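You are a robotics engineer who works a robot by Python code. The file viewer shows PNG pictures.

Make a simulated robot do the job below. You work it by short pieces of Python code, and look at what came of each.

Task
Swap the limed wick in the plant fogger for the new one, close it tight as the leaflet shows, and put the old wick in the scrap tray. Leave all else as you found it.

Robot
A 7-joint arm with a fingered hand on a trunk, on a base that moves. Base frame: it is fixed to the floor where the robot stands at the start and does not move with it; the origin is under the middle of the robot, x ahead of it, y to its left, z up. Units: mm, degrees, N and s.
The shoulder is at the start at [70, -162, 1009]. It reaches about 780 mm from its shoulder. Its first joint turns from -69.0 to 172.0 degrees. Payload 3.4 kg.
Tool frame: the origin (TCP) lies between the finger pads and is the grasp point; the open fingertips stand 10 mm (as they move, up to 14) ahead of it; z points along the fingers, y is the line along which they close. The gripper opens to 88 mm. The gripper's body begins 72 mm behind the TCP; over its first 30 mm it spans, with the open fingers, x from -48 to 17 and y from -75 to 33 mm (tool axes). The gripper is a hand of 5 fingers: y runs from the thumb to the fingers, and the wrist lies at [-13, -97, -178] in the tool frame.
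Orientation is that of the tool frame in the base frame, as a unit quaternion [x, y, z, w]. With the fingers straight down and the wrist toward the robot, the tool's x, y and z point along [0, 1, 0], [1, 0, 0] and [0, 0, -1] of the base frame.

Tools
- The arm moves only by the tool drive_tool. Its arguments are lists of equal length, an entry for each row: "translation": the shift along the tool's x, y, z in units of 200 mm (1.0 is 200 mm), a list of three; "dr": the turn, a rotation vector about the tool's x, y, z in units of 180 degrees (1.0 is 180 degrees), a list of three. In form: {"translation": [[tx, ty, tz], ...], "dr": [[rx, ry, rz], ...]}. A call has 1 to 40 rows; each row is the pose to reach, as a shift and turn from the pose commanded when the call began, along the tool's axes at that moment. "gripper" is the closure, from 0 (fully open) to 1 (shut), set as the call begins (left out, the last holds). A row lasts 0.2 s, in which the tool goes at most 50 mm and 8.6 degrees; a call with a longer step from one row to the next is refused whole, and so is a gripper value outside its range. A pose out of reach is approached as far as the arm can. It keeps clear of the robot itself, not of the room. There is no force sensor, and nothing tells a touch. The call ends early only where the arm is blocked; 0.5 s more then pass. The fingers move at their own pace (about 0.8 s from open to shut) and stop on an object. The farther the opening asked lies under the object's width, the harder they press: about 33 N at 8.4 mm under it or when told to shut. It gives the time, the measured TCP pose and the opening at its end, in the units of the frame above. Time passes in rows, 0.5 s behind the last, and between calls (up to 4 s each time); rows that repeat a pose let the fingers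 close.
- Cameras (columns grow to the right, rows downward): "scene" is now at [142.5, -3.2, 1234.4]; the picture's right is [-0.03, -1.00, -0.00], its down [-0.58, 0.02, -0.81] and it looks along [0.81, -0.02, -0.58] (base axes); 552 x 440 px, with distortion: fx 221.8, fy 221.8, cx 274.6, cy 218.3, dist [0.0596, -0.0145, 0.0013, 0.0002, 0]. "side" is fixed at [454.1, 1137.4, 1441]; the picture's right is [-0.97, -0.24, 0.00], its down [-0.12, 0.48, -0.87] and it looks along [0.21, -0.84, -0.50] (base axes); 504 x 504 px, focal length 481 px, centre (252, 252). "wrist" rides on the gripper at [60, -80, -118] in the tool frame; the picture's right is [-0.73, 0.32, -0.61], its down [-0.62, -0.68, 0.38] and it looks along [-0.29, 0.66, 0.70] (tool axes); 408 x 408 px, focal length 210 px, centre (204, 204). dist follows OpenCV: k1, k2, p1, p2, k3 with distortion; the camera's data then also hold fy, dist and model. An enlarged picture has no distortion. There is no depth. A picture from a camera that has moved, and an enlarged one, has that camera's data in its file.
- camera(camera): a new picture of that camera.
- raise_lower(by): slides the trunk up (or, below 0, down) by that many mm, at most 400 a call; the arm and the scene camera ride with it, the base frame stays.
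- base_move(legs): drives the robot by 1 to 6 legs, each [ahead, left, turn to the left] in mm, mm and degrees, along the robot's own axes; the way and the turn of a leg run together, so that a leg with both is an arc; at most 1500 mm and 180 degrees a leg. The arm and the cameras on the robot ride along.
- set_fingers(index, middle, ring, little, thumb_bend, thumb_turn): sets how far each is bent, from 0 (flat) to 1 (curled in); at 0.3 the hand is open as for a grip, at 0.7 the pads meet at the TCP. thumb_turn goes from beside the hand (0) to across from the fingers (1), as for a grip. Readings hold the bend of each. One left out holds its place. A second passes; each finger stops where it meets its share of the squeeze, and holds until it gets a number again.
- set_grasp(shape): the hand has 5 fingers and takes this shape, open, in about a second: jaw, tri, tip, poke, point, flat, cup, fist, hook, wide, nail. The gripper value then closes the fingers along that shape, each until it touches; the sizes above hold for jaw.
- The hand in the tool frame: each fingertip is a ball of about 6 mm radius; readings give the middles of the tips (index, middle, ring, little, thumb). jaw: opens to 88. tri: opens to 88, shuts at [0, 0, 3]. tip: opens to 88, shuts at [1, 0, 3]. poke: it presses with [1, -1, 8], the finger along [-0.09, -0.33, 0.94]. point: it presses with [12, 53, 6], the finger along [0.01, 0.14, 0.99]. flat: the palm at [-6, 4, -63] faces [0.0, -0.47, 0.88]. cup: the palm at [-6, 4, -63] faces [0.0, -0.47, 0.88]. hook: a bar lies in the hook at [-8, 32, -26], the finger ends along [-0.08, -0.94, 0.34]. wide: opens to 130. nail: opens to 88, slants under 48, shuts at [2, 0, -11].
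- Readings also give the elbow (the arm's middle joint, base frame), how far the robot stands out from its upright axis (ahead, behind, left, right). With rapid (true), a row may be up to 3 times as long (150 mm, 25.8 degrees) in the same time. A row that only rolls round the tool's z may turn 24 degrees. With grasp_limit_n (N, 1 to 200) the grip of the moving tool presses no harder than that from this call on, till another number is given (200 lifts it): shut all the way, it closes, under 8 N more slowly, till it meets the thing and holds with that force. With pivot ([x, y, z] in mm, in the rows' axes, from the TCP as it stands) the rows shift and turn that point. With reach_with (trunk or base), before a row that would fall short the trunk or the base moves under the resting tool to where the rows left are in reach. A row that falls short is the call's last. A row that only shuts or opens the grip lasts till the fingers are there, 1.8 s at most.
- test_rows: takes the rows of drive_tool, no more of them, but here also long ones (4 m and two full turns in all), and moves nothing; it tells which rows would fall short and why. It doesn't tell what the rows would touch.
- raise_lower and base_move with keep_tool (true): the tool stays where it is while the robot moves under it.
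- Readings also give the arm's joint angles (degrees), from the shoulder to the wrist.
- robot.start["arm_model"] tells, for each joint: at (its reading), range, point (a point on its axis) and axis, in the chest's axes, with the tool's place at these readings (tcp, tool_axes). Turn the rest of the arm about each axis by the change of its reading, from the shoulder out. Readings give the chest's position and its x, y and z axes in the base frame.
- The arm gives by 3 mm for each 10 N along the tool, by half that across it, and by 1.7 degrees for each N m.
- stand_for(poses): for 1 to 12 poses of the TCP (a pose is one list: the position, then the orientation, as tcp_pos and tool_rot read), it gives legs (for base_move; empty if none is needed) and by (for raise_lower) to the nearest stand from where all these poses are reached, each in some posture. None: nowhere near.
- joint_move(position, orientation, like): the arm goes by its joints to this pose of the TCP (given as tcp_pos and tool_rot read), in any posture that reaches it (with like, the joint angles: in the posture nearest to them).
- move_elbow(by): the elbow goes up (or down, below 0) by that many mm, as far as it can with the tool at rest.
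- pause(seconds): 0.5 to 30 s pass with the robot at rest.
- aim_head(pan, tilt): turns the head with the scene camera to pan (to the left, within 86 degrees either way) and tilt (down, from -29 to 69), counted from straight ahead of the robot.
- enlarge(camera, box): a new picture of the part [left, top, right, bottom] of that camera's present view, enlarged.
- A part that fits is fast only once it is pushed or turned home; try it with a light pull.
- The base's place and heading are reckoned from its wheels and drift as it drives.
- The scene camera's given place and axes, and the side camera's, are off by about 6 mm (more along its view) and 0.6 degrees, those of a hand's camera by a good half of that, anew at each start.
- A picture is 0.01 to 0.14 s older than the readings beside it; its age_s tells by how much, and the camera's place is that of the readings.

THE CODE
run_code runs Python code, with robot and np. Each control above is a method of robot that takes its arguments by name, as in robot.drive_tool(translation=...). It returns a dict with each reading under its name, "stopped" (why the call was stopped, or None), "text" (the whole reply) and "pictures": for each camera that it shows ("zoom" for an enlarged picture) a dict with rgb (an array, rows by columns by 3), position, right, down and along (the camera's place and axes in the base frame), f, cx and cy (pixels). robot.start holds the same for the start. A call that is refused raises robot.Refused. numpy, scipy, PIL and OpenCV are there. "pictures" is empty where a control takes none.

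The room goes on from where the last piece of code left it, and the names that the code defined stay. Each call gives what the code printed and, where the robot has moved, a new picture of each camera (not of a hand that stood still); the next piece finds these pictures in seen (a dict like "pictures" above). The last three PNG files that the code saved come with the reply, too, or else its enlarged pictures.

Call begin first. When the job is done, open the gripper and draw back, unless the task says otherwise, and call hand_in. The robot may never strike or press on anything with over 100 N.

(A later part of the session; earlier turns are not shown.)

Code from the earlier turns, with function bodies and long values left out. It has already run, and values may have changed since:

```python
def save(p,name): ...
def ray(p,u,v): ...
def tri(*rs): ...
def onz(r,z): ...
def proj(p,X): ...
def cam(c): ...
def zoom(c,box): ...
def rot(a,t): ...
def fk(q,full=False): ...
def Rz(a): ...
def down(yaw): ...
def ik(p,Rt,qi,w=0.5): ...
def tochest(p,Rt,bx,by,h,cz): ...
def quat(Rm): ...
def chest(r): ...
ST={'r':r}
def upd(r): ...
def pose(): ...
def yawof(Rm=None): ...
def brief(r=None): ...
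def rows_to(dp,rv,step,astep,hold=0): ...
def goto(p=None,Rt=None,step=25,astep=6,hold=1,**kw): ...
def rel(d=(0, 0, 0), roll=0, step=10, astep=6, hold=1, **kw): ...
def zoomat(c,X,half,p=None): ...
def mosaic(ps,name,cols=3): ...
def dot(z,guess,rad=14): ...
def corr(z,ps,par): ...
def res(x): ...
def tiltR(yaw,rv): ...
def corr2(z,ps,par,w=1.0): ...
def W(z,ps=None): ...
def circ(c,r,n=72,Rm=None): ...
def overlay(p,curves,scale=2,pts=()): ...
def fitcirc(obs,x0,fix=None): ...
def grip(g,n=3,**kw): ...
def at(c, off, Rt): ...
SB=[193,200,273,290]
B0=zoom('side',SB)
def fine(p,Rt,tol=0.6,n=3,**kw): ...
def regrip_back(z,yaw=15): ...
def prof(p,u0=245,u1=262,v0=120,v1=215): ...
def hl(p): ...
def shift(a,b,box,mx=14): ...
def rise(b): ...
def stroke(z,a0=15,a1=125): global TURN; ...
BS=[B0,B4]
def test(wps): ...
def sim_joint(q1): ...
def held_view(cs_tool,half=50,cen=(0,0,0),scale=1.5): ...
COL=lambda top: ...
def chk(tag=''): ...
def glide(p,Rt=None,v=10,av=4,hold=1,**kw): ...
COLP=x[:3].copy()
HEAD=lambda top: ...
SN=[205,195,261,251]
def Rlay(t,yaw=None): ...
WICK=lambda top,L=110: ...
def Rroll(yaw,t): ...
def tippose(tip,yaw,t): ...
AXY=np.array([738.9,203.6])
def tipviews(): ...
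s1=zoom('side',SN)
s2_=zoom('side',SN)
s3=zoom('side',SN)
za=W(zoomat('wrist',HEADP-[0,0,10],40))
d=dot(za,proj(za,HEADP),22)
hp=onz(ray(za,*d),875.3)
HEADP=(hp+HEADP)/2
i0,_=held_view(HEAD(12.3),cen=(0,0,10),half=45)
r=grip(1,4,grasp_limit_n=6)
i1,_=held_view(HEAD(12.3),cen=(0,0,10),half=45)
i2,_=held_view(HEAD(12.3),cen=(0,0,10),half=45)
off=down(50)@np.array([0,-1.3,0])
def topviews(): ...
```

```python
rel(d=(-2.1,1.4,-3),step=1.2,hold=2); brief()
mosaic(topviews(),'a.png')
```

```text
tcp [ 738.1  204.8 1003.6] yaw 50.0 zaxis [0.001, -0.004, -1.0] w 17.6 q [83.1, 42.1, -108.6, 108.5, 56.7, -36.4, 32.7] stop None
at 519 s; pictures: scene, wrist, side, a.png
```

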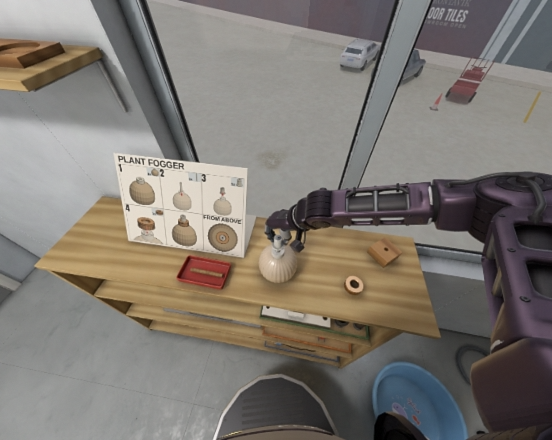

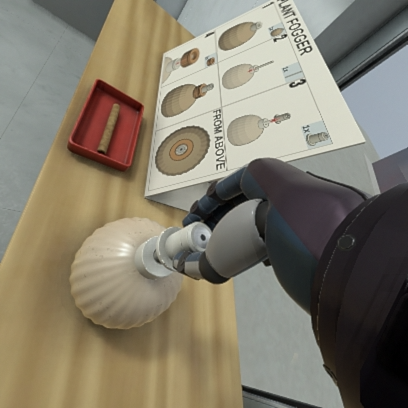

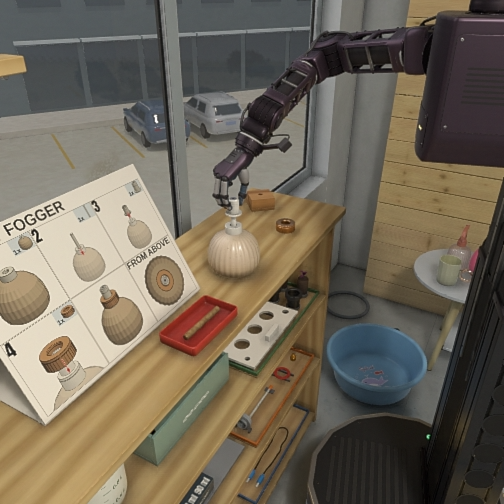

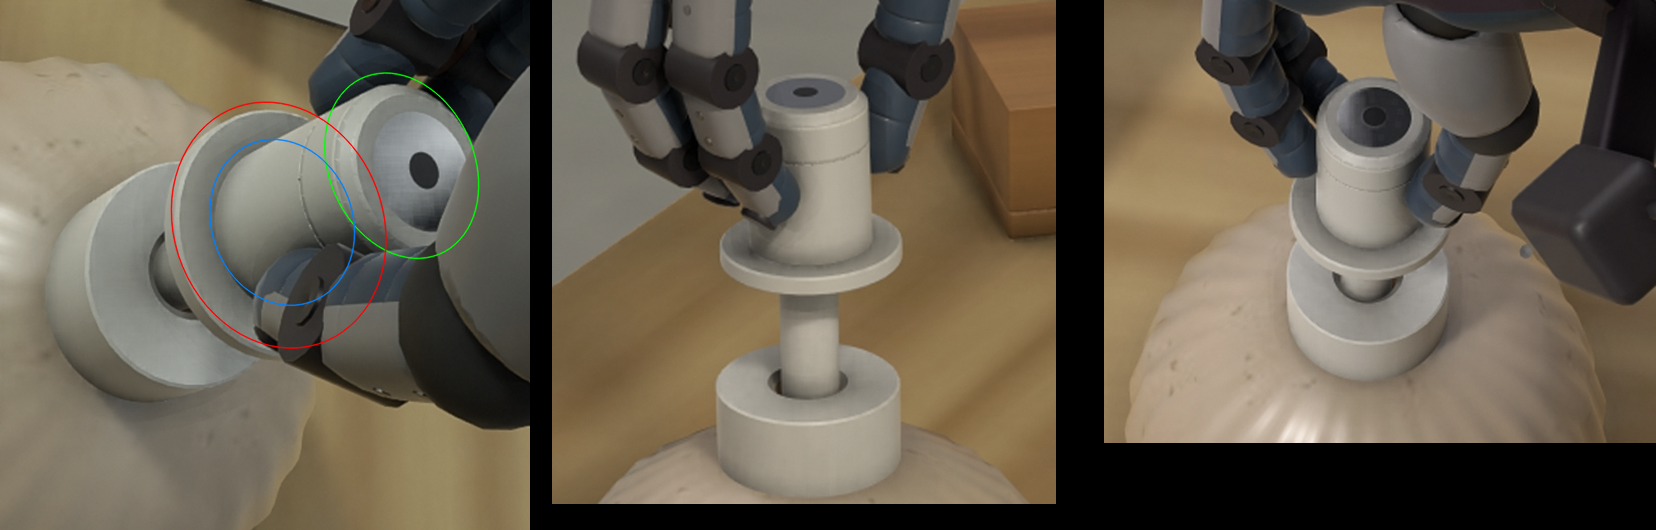

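```python
rel(d=(0.2,0.7,0),step=1,hold=0)
rel(d=(0,0,-9),step=1.2,hold=2); brief()
mosaic(topviews(),'a.png')
```

```text
tcp [738.6 206.4 996.3] yaw 50.0 zaxis [0.001, -0.004, -1.0] w 17.6 q [81.7, 41.5, -108.5, 107.4, 55.5, -35.9, 32.9] stop None
at 521 s; pictures: scene, wrist, side, a.png
```

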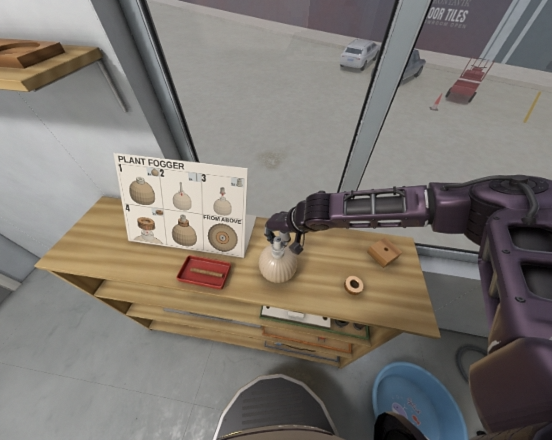

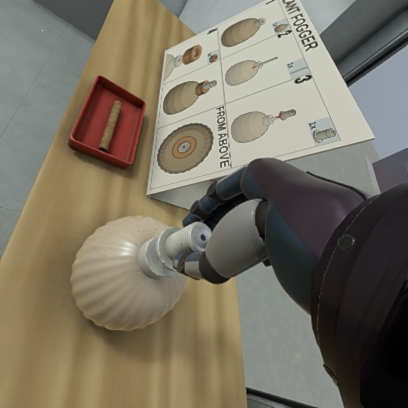

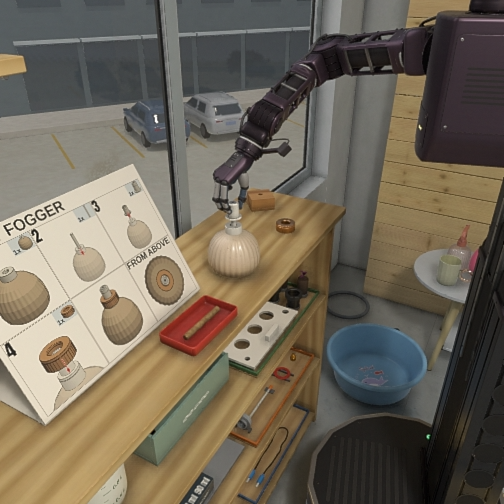

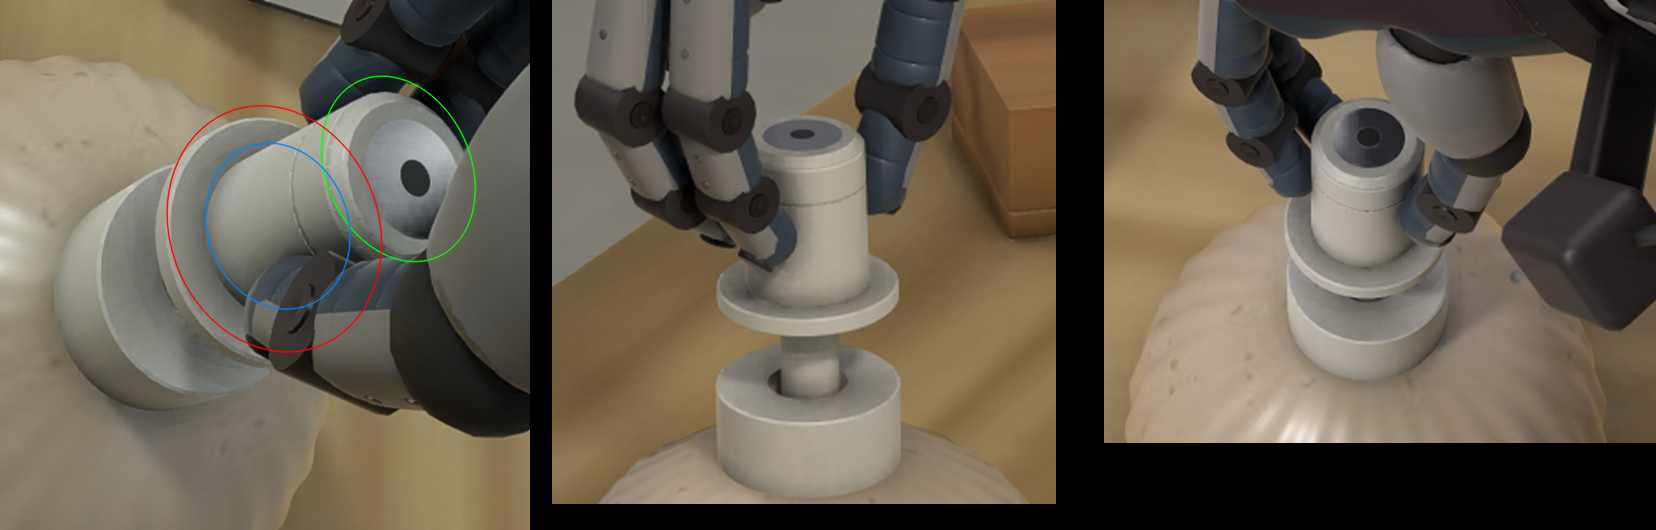

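```python
rel(d=(0,-0.3,-20.5),step=1.5,hold=2); brief()
IM=topviews()
grip(1-46/88,4)
rel(d=(0,0,50),step=5,hold=2); brief()
bh=zoom('side',SB)
print('head vs start',shift(B0,bh,(225,50,280,95),10),'head vs before removal',shift(BS[-1],bh,(228,50,280,90),10),'body',shift(BS[-1],bh,(200,300,300,400),10))
za=W(zoomat('wrist',[*AXY,975],36)); d=dot(za,proj(za,[*AXY,988.3]),22); print(onz(ray(za,*d),988.3))
mosaic(IM+[bh,overlay(za,[circ([*AXY,955],18.5)],1.3)],'a.png')
```

```text
tcp [737.6 207.5 976.1] yaw 50.0 zaxis [0.003, -0.003, -1.0] w 18.1 q [78.7, 40.7, -108.4, 105.2, 52.9, -34.5, 33.3] stop None
tcp [ 738.3  204.1 1024.9] yaw 50.0 zaxis [0.001, -0.004, -1.0] w 45.7 q [85.0, 42.7, -107.6, 109.8, 59.4, -38.2, 31.6] stop None
head vs start (2.25, -0.25, 0.82) head vs before removal (1.0, 0.75, 0.88) body (0.0, 0.0, 1.0)
[737.26 204.05 988.3 ]
at 529 s; pictures: scene, wrist, side, a.png
```

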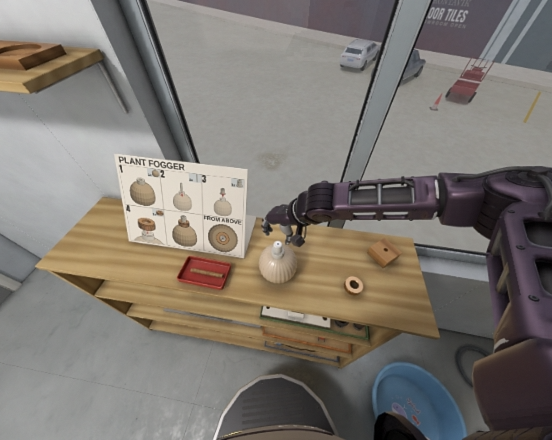

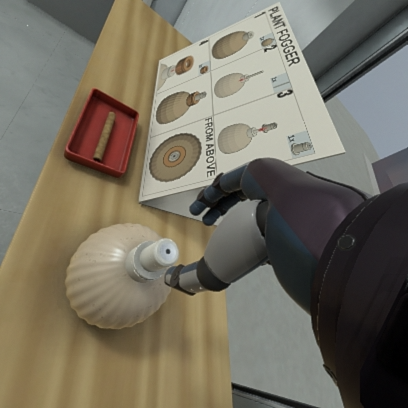

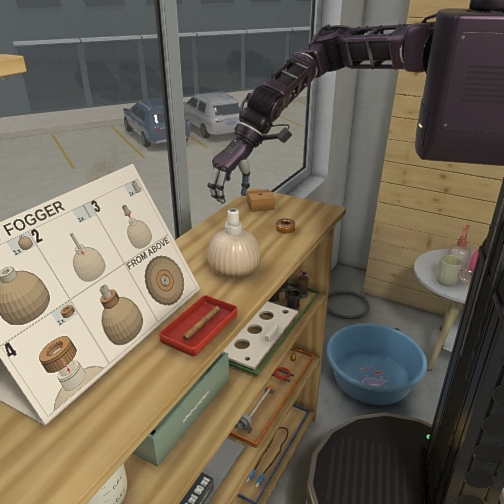

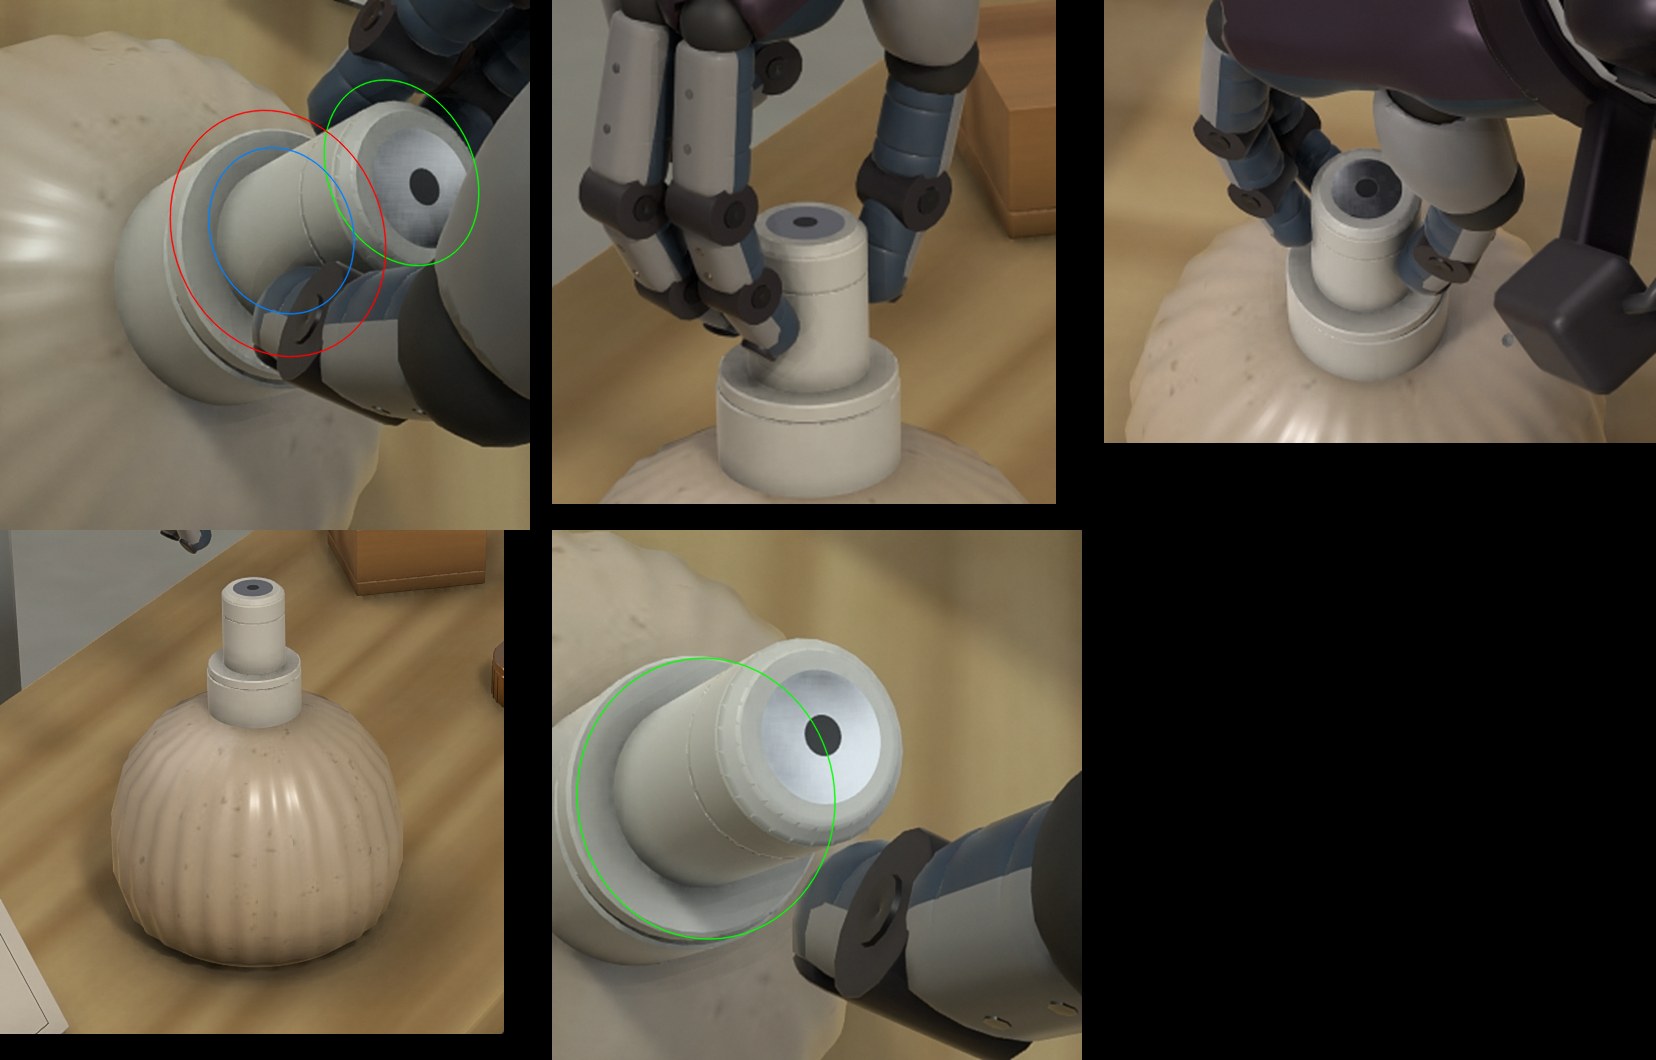

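```python
grip(1-72/88,2)
glide([*COLP[:2],1010],down(65),v=18,av=6,hold=0)
glide([*COLP[:2],905],down(65),v=12,hold=2); brief()
za=W(zoomat('wrist',COLP-[0,0,5],48))
glide([*COLP[:2],852.5],down(65),v=5,hold=2); brief()
i0,_=held_view(COL(7))
mosaic([overlay(za,[circ(COLP,25.4),circ(COLP,14)],1.5),i0],'a.png')
```

```text
tcp [656.8 -21.6 904.3] yaw 65.3 zaxis [-0.0, -0.002, -1.0] w 72.1 q [67.6, 69.4, -111.9, 93.5, 127.5, -25.2, -76.7] stop None
tcp [657.1 -23.  852.9] yaw 64.8 zaxis [-0.003, -0.003, -1.0] w 72.1 q [55.2, 63.6, -104.2, 83.6, 135.0, -24.1, -87.6] stop None
at 540 s; pictures: scene, wrist, side, a.png
```

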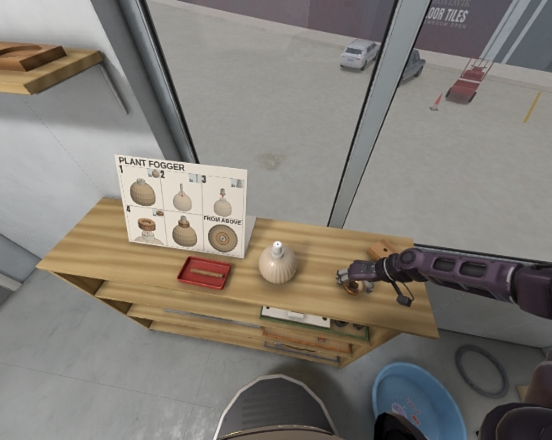

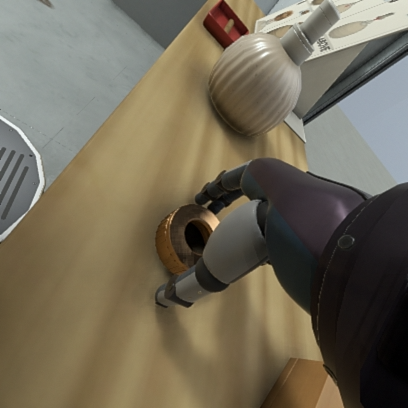

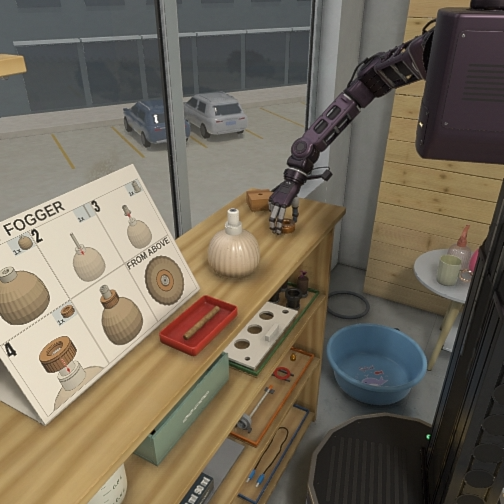

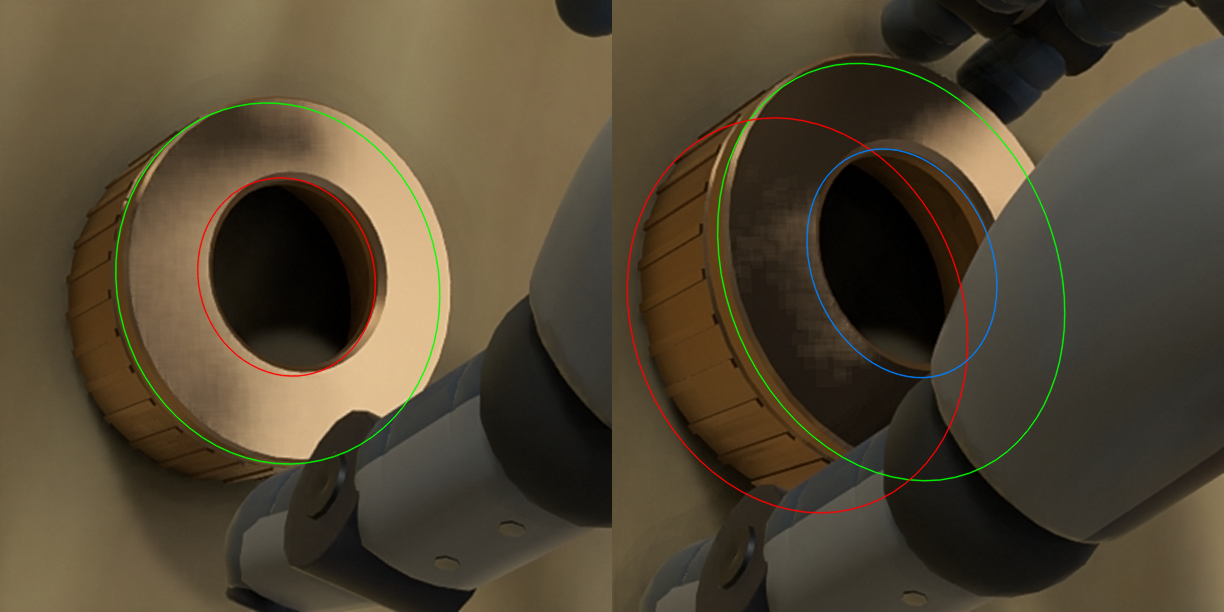

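```python
p,Rm=pose(); rel(d=Rm@np.array([-0.4,2.2,0]),step=2,hold=1)
grip(1-60/88,2)
r=grip(1,4,grasp_limit_n=6); brief(); print(r['fingertips'])
i1,_=held_view(COL(7.5))
rel(d=(0,0,12),step=2,hold=2); brief(); print(ST['r']['fingertips'])
i2,_=held_view(COL(7.5))
mosaic([i1,i2,zoomat('side',pose()[0],25)],'a.png')
```

```text
tcp [656.6 -20.8 852.2] yaw 64.8 zaxis [-0.001, -0.006, -1.0] w 44.9 q [55.2, 63.4, -104.2, 83.5, 135.0, -24.0, -87.6] stop None
[[7.2, 28.4, 3.6], [-8.0, 28.4, 2.8], [-21.0, -6.0, -52.0], [-29.8, -6.3, -55.9], [1.3, -29.7, 2.0]]
tcp [656.8 -20.1 862.9] yaw 64.8 zaxis [-0.001, -0.006, -1.0] w 44.5 q [57.7, 64.8, -105.7, 86.1, 132.7, -23.9, -84.3] stop None
[[7.2, 28.4, 3.6], [-8.0, 28.4, 2.8], [-20.8, -4.9, -53.4], [-30.8, -6.0, -59.3], [0.6, -30.1, 1.8]]
at 545 s; pictures: scene, wrist, side, a.png
```

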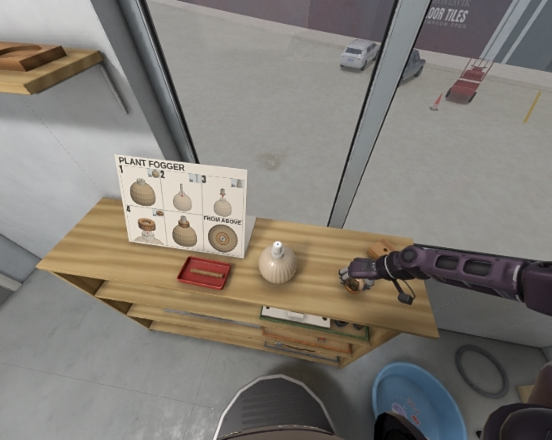

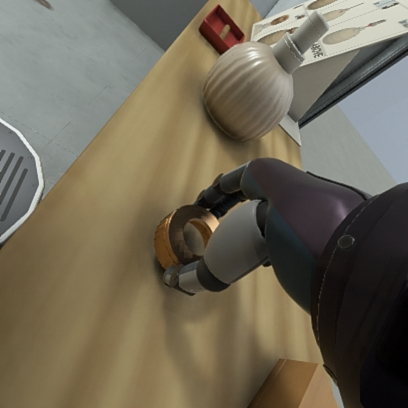

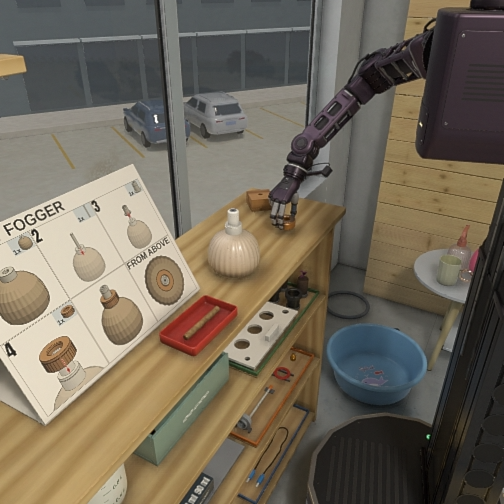

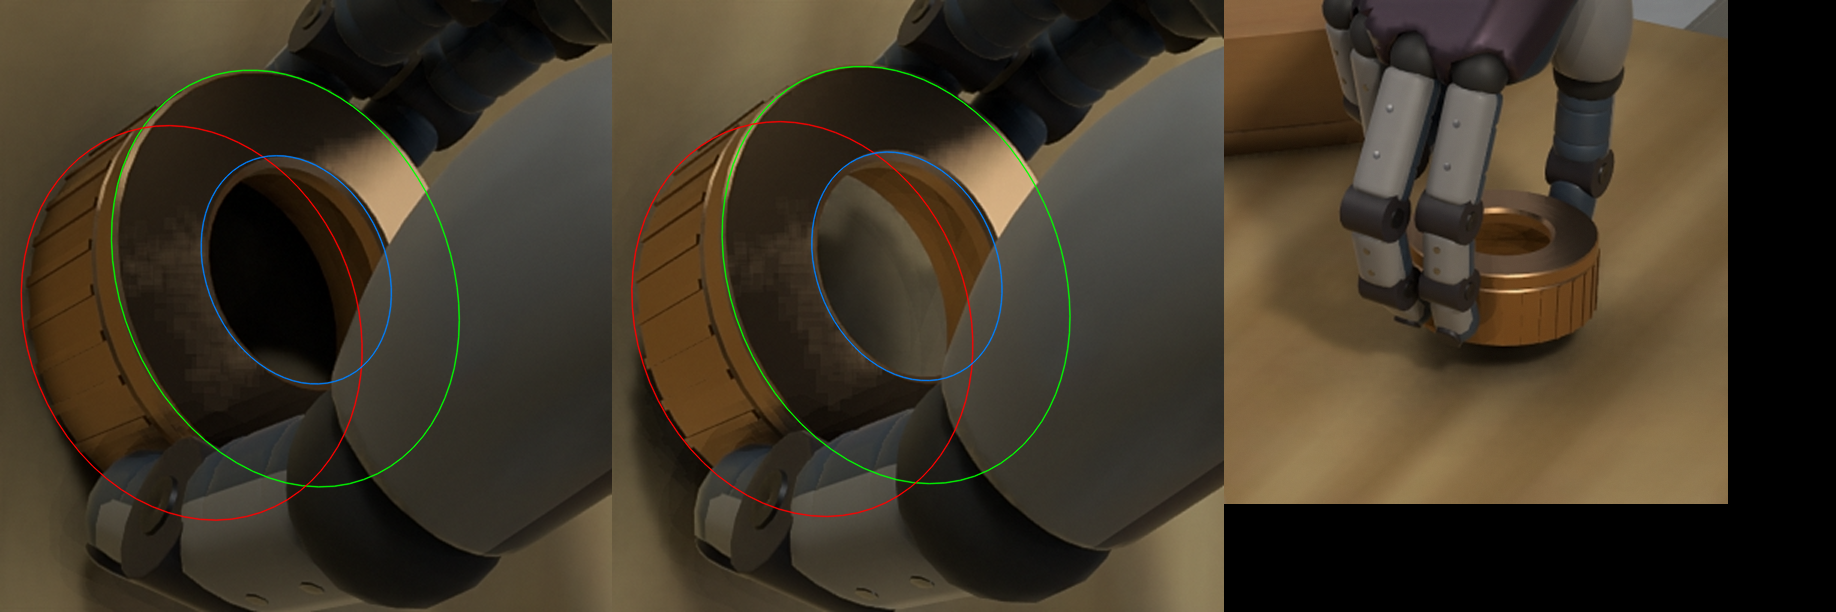

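```python
glide([725,70,900],down(65),v=8,hold=0); brief(); assert 41<ST['r']['width']<49
glide([730,110,1016],down(65),v=8,hold=0); brief(); assert 41<ST['r']['width']<49
glide([738.3,204,1014],down(65),v=7,hold=1); brief(); assert 41<ST['r']['width']<49
glide([738.3,204,1003],down(65),v=3,hold=2); brief()
def colviews():
    i,_=held_view(COL(7.5),cen=(0,0,15),half=58,scale=1.3); s=zoom('side',[210,190,256,236]); c_=zoomat('scene',[*AXY,980],22)
    return [i,s,c_]
mosaic(colviews(),'a.png')
```

```text
tcp [725.6  69.7 901.2] yaw 64.9 zaxis [-0.003, 0.005, -1.0] w 44.7 q [74.5, 51.3, -118.4, 86.7, 124.4, -19.9, -60.9] stop None
tcp [ 730.2  109.5 1015.3] yaw 64.9 zaxis [-0.004, -0.001, -1.0] w 44.7 q [95.1, 52.9, -123.9, 103.6, 105.0, -25.6, -28.5] stop None
tcp [ 737.9  204.4 1014.2] yaw 64.9 zaxis [0.004, -0.001, -1.0] w 45.1 q [94.1, 38.3, -123.0, 103.3, 84.3, -22.7, 1.8] stop None
tcp [ 738.8  205.2 1003.9] yaw 65.4 zaxis [0.004, -0.001, -1.0] w 44.9 q [92.4, 37.8, -123.0, 101.8, 85.0, -21.8, -0.2] stop None
at 559 s; pictures: scene, wrist, side, a.png
```

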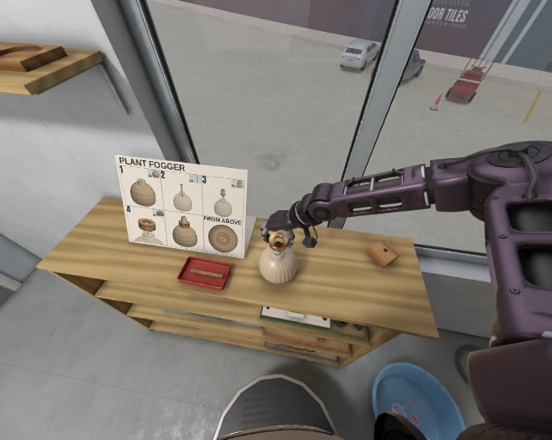

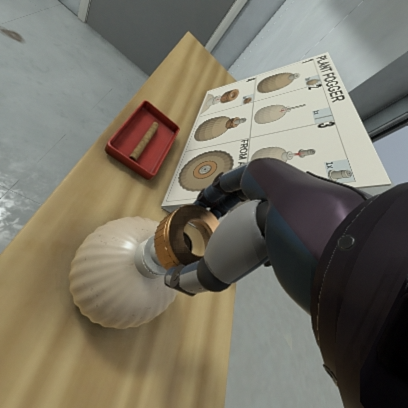

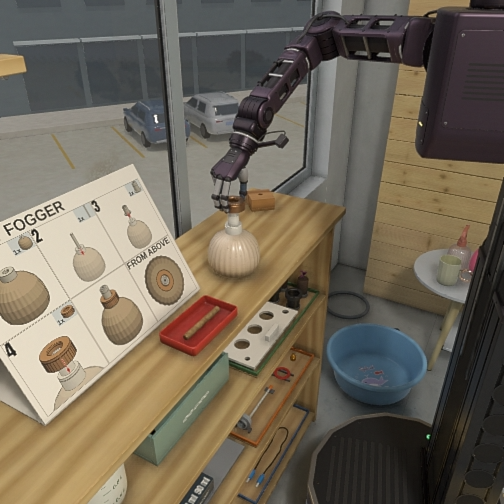

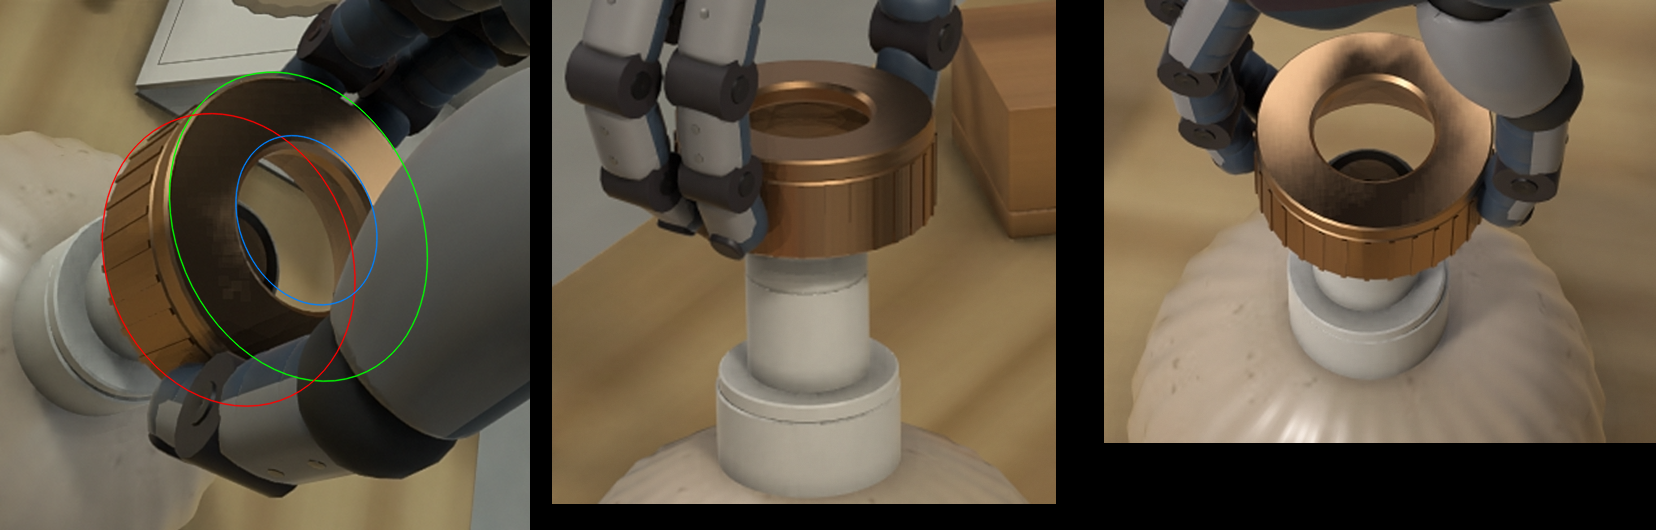

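```python
rel(d=(0,0.5,-16),step=2,hold=2); brief()
IM=colviews()
rel(d=(0,0,-11),step=1.3,hold=2); brief()
mosaic(IM+colviews(),'a.png')
```

```text
tcp [739.  205.2 987.9] yaw 65.4 zaxis [0.004, -0.001, -1.0] w 44.8 q [90.1, 37.0, -123.1, 100.1, 83.5, -20.5, -0.1] stop None
tcp [738.4 204.5 977.1] yaw 65.4 zaxis [0.004, -0.001, -1.0] w 45.0 q [88.6, 36.1, -124.1, 98.4, 82.7, -18.7, 0.0] stop None
at 564 s; pictures: scene, wrist, side, a.png
```

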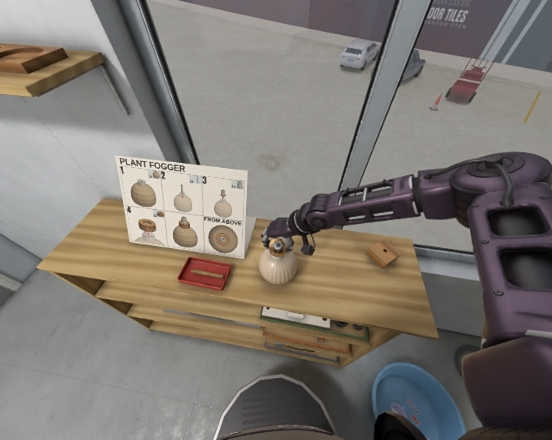

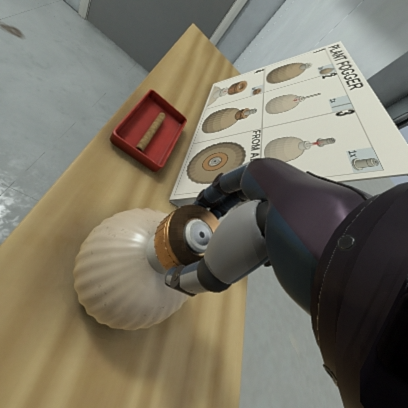

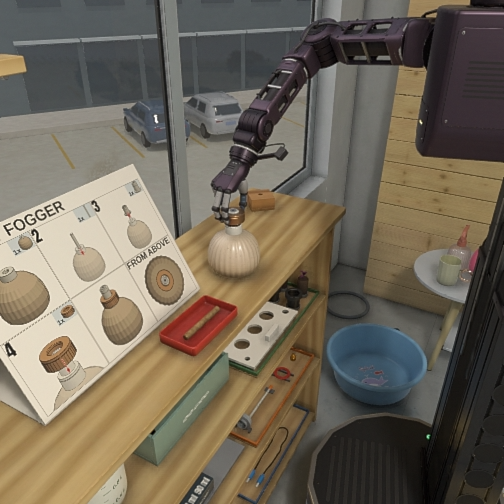

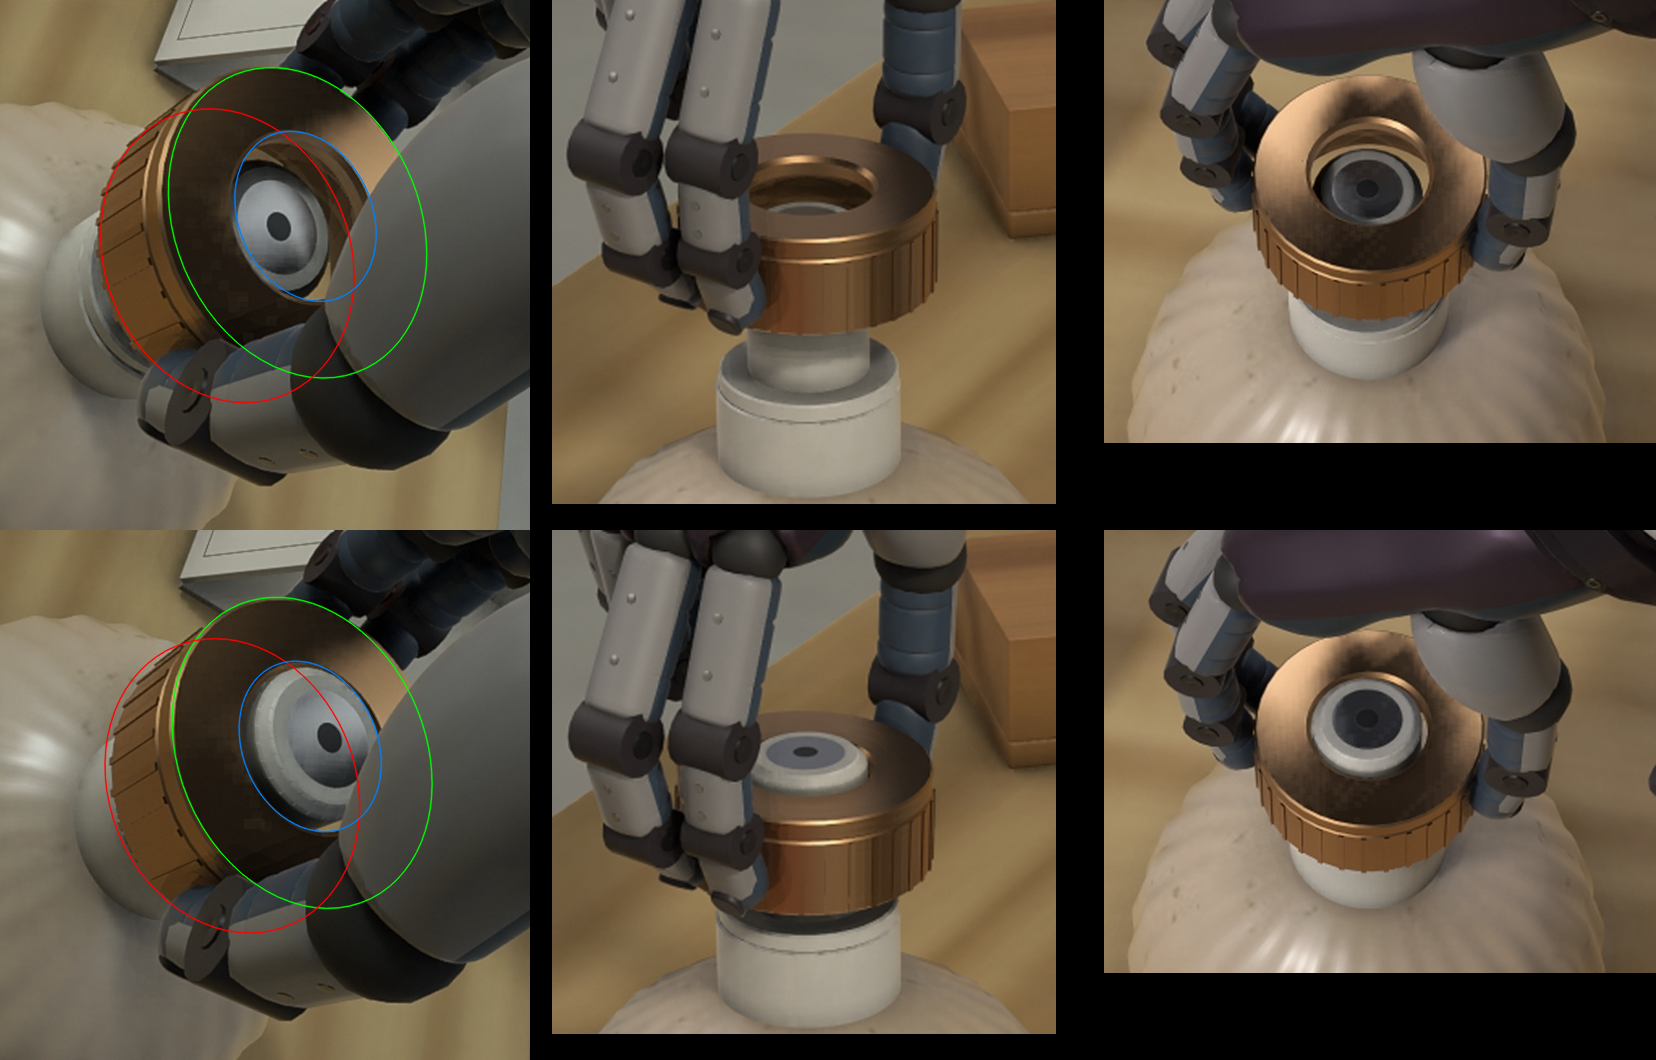

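```python
rel(d=(0,-0.2,-12),step=1.5,hold=1); brief(); IM=colviews()
rel(d=(0,0,-6.5),step=1,hold=2); brief(); IM+=colviews()
mosaic(IM,'a.png')
b1=zoom('side',SB)
grip(1-68/88,4)
glide([738.7,203.8,959],down(20),av=7,hold=2); brief()
bS=zoom('side',SB); print(rise(bS), shift(bh,bS,(200,300,300,400),10))
mosaic([B0,BS[-1],bS],'b.png')
```

```text
tcp [738.2 204.3 966. ] yaw 65.4 zaxis [0.004, -0.001, -1.0] w 45.0 q [87.0, 35.5, -124.1, 96.9, 82.5, -17.8, -0.8] stop None
tcp [739.4 204.3 957.9] yaw 65.4 zaxis [0.004, -0.001, -1.0] w 44.7 q [84.4, 36.2, -121.1, 96.3, 81.5, -19.6, -1.8] stop None
tcp [737.5 202.9 957.8] yaw 20.0 zaxis [-0.004, 0.005, -1.0] w 68.2 q [65.6, 38.5, -97.1, 109.5, 28.3, -58.6, 70.3] stop None
((2.0, -14.75, 0.98), 6.71, 'body', (7.25, -1.25, 0.99)) (0.0, 0.0, 1.0)
at 572 s; pictures: scene, wrist, side, a.png, b.png
```

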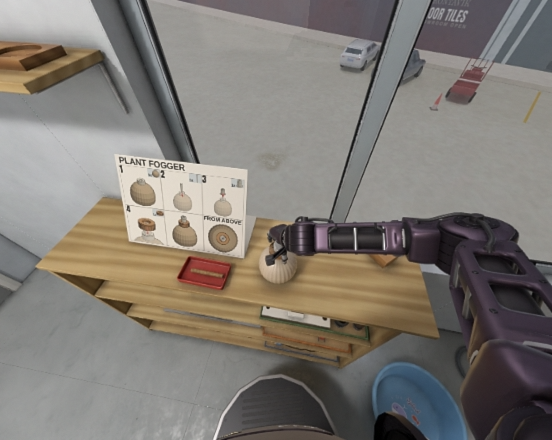

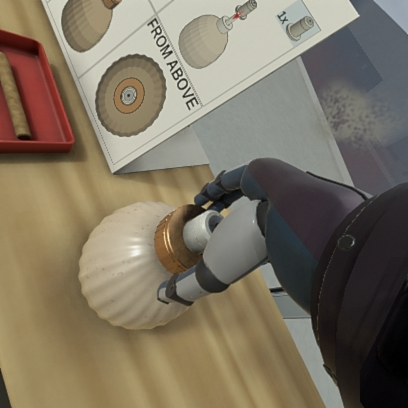

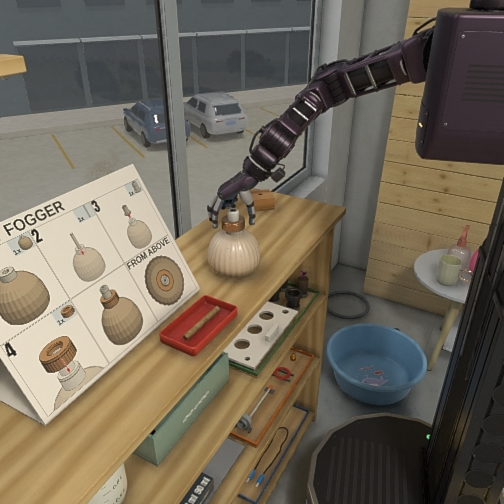

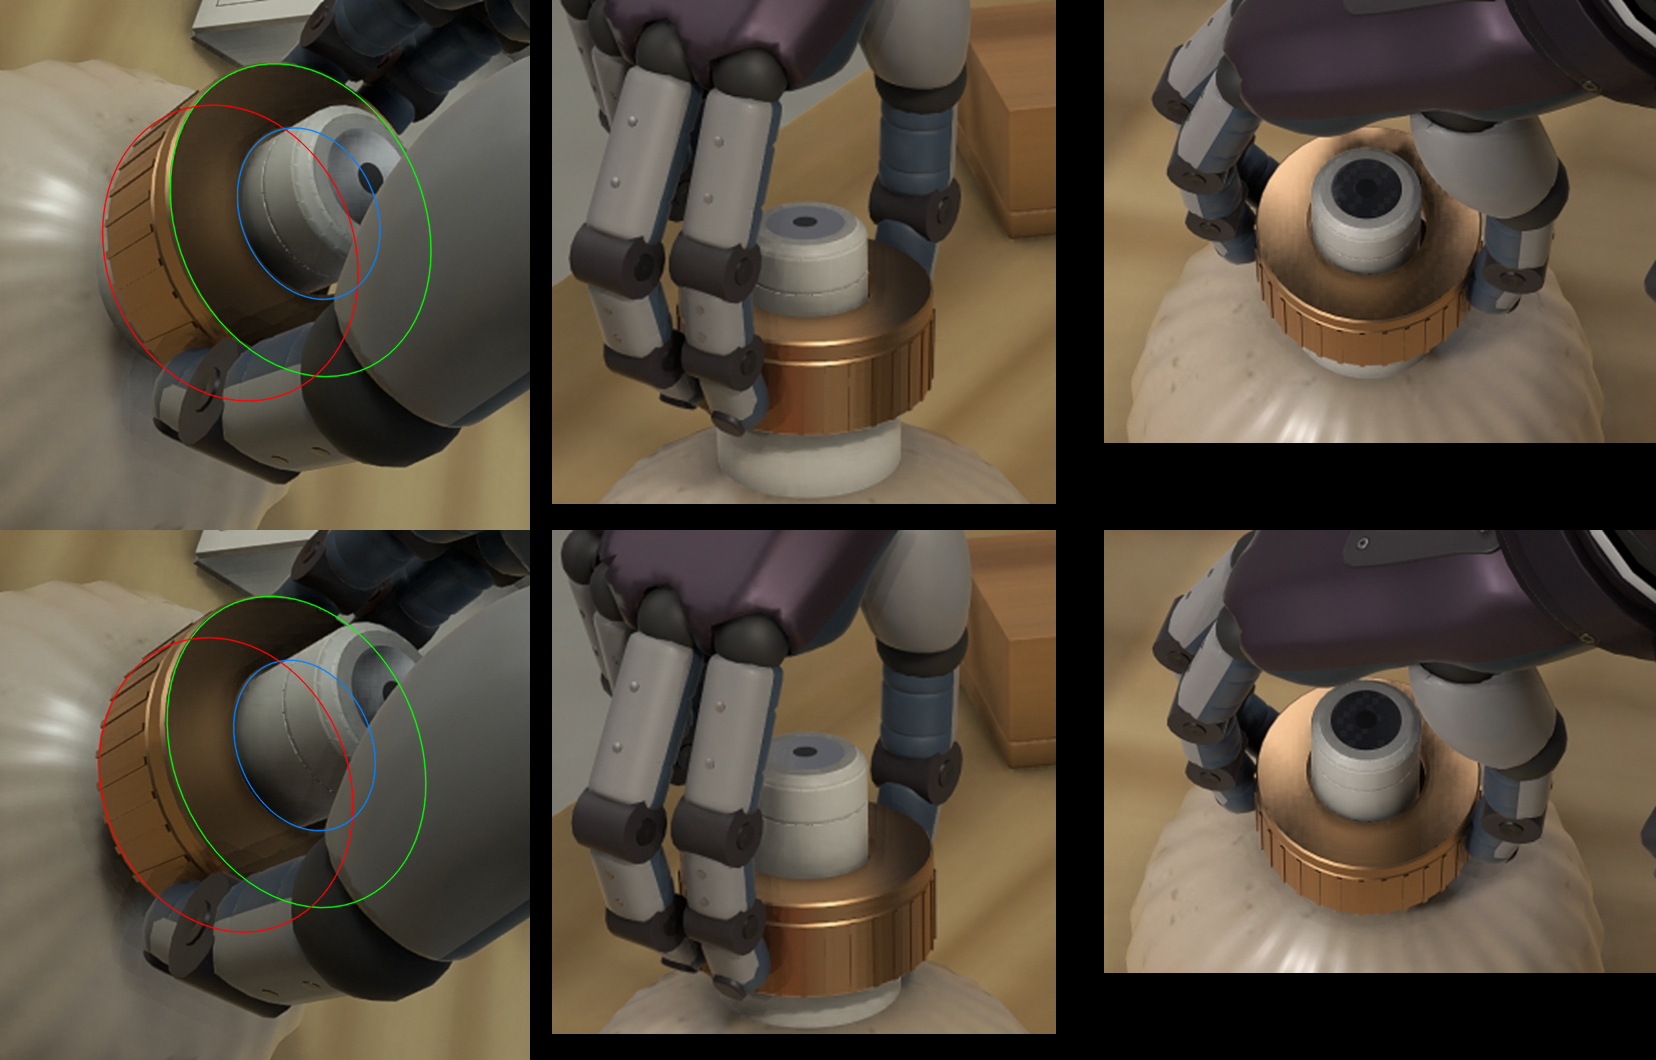

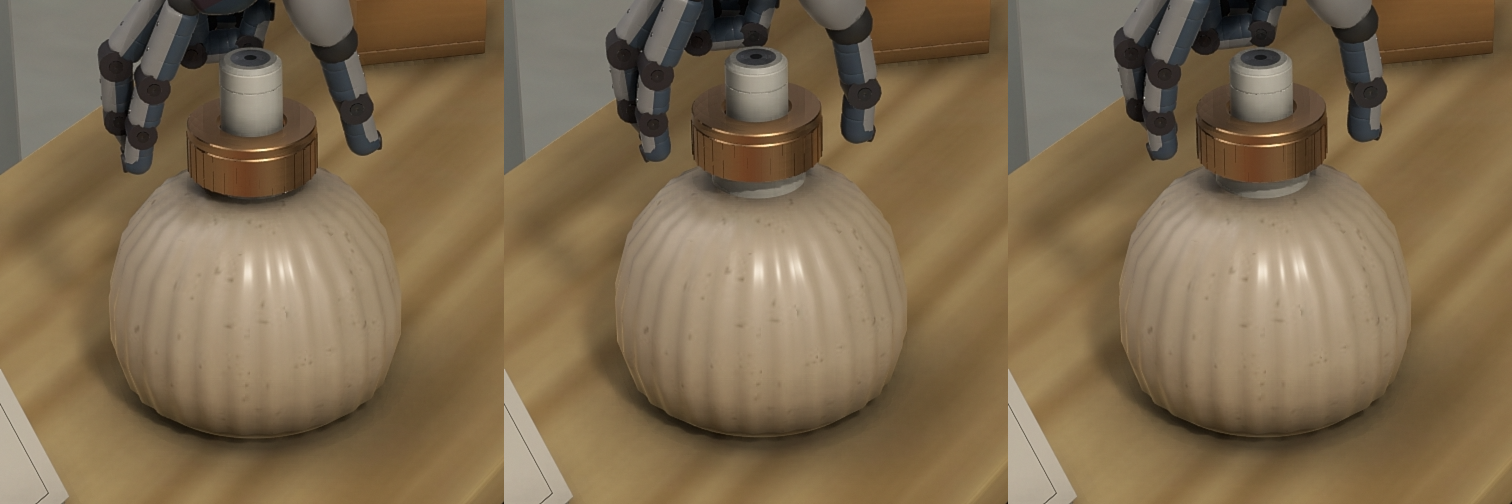

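```python
AXY=np.array([738.7,203.7]); TT=0; h=6.15
def state():
    b=zoom('side',SB); s_=shift(B0,b,(215,138,295,168),20); hd=shift(bh,b,(232,50,275,80),6); bd=shift(bh,b,(200,300,300,400),30)
    base=shift(bh,b,(215,425,300,445),8)
    hh=(-s_[1]-1.25)/2.47/0.89
    print('turned %.0f'%TT,'collar h %.2f'%hh,s_,'head',hd,'body',bd); return b,hh,bd
def tstroke(h,ang=105,F=15,push=1.5,y0=125):
    global TT
    glide([*AXY,953.3+h],down(y0),av=8,hold=2); fine(np.array([*AXY,953.3+h]),down(y0),tol=1.2,n=1)
    grip(1,3,grasp_limit_n=F); a=yawof(); p=pose()[0]
    rel(d=(0,0,-push),roll=-ang,astep=5,hold=1); TT+=a-yawof(); print(p,'->',end=' '); brief()
    grip(1-68/88,3)
TB=[]
for k in range(2):
    tstroke(h)
    b,h,bd=state(); TB.append(b)
mosaic([bS]+TB,'b.png')
```

```text
[739.1 204.2 958.3] -> tcp [738.1 202.7 958.1] yaw 20.4 zaxis [0.001, 0.004, -1.0] w 41.8 q [65.4, 38.7, -97.0, 109.5, 28.0, -58.2, 69.7] stop None
turned 105 collar h 5.23 (2.0, -12.75, 0.98) head (-0.5, 0.0, 0.91) body (0.0, 0.0, 1.0)
[738.8 203.6 958.6] -> tcp [739.2 204.5 958.3] yaw 19.8 zaxis [0.009, -0.001, -1.0] w 41.2 q [65.4, 37.8, -97.6, 109.2, 26.9, -59.1, 71.1] stop None
turned 210 collar h 4.32 (2.0, -10.75, 0.98) head (-0.5, 0.0, 0.91) body (0.0, 0.0, 1.0)
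at 598 s; pictures: scene, wrist, side, b.png
```

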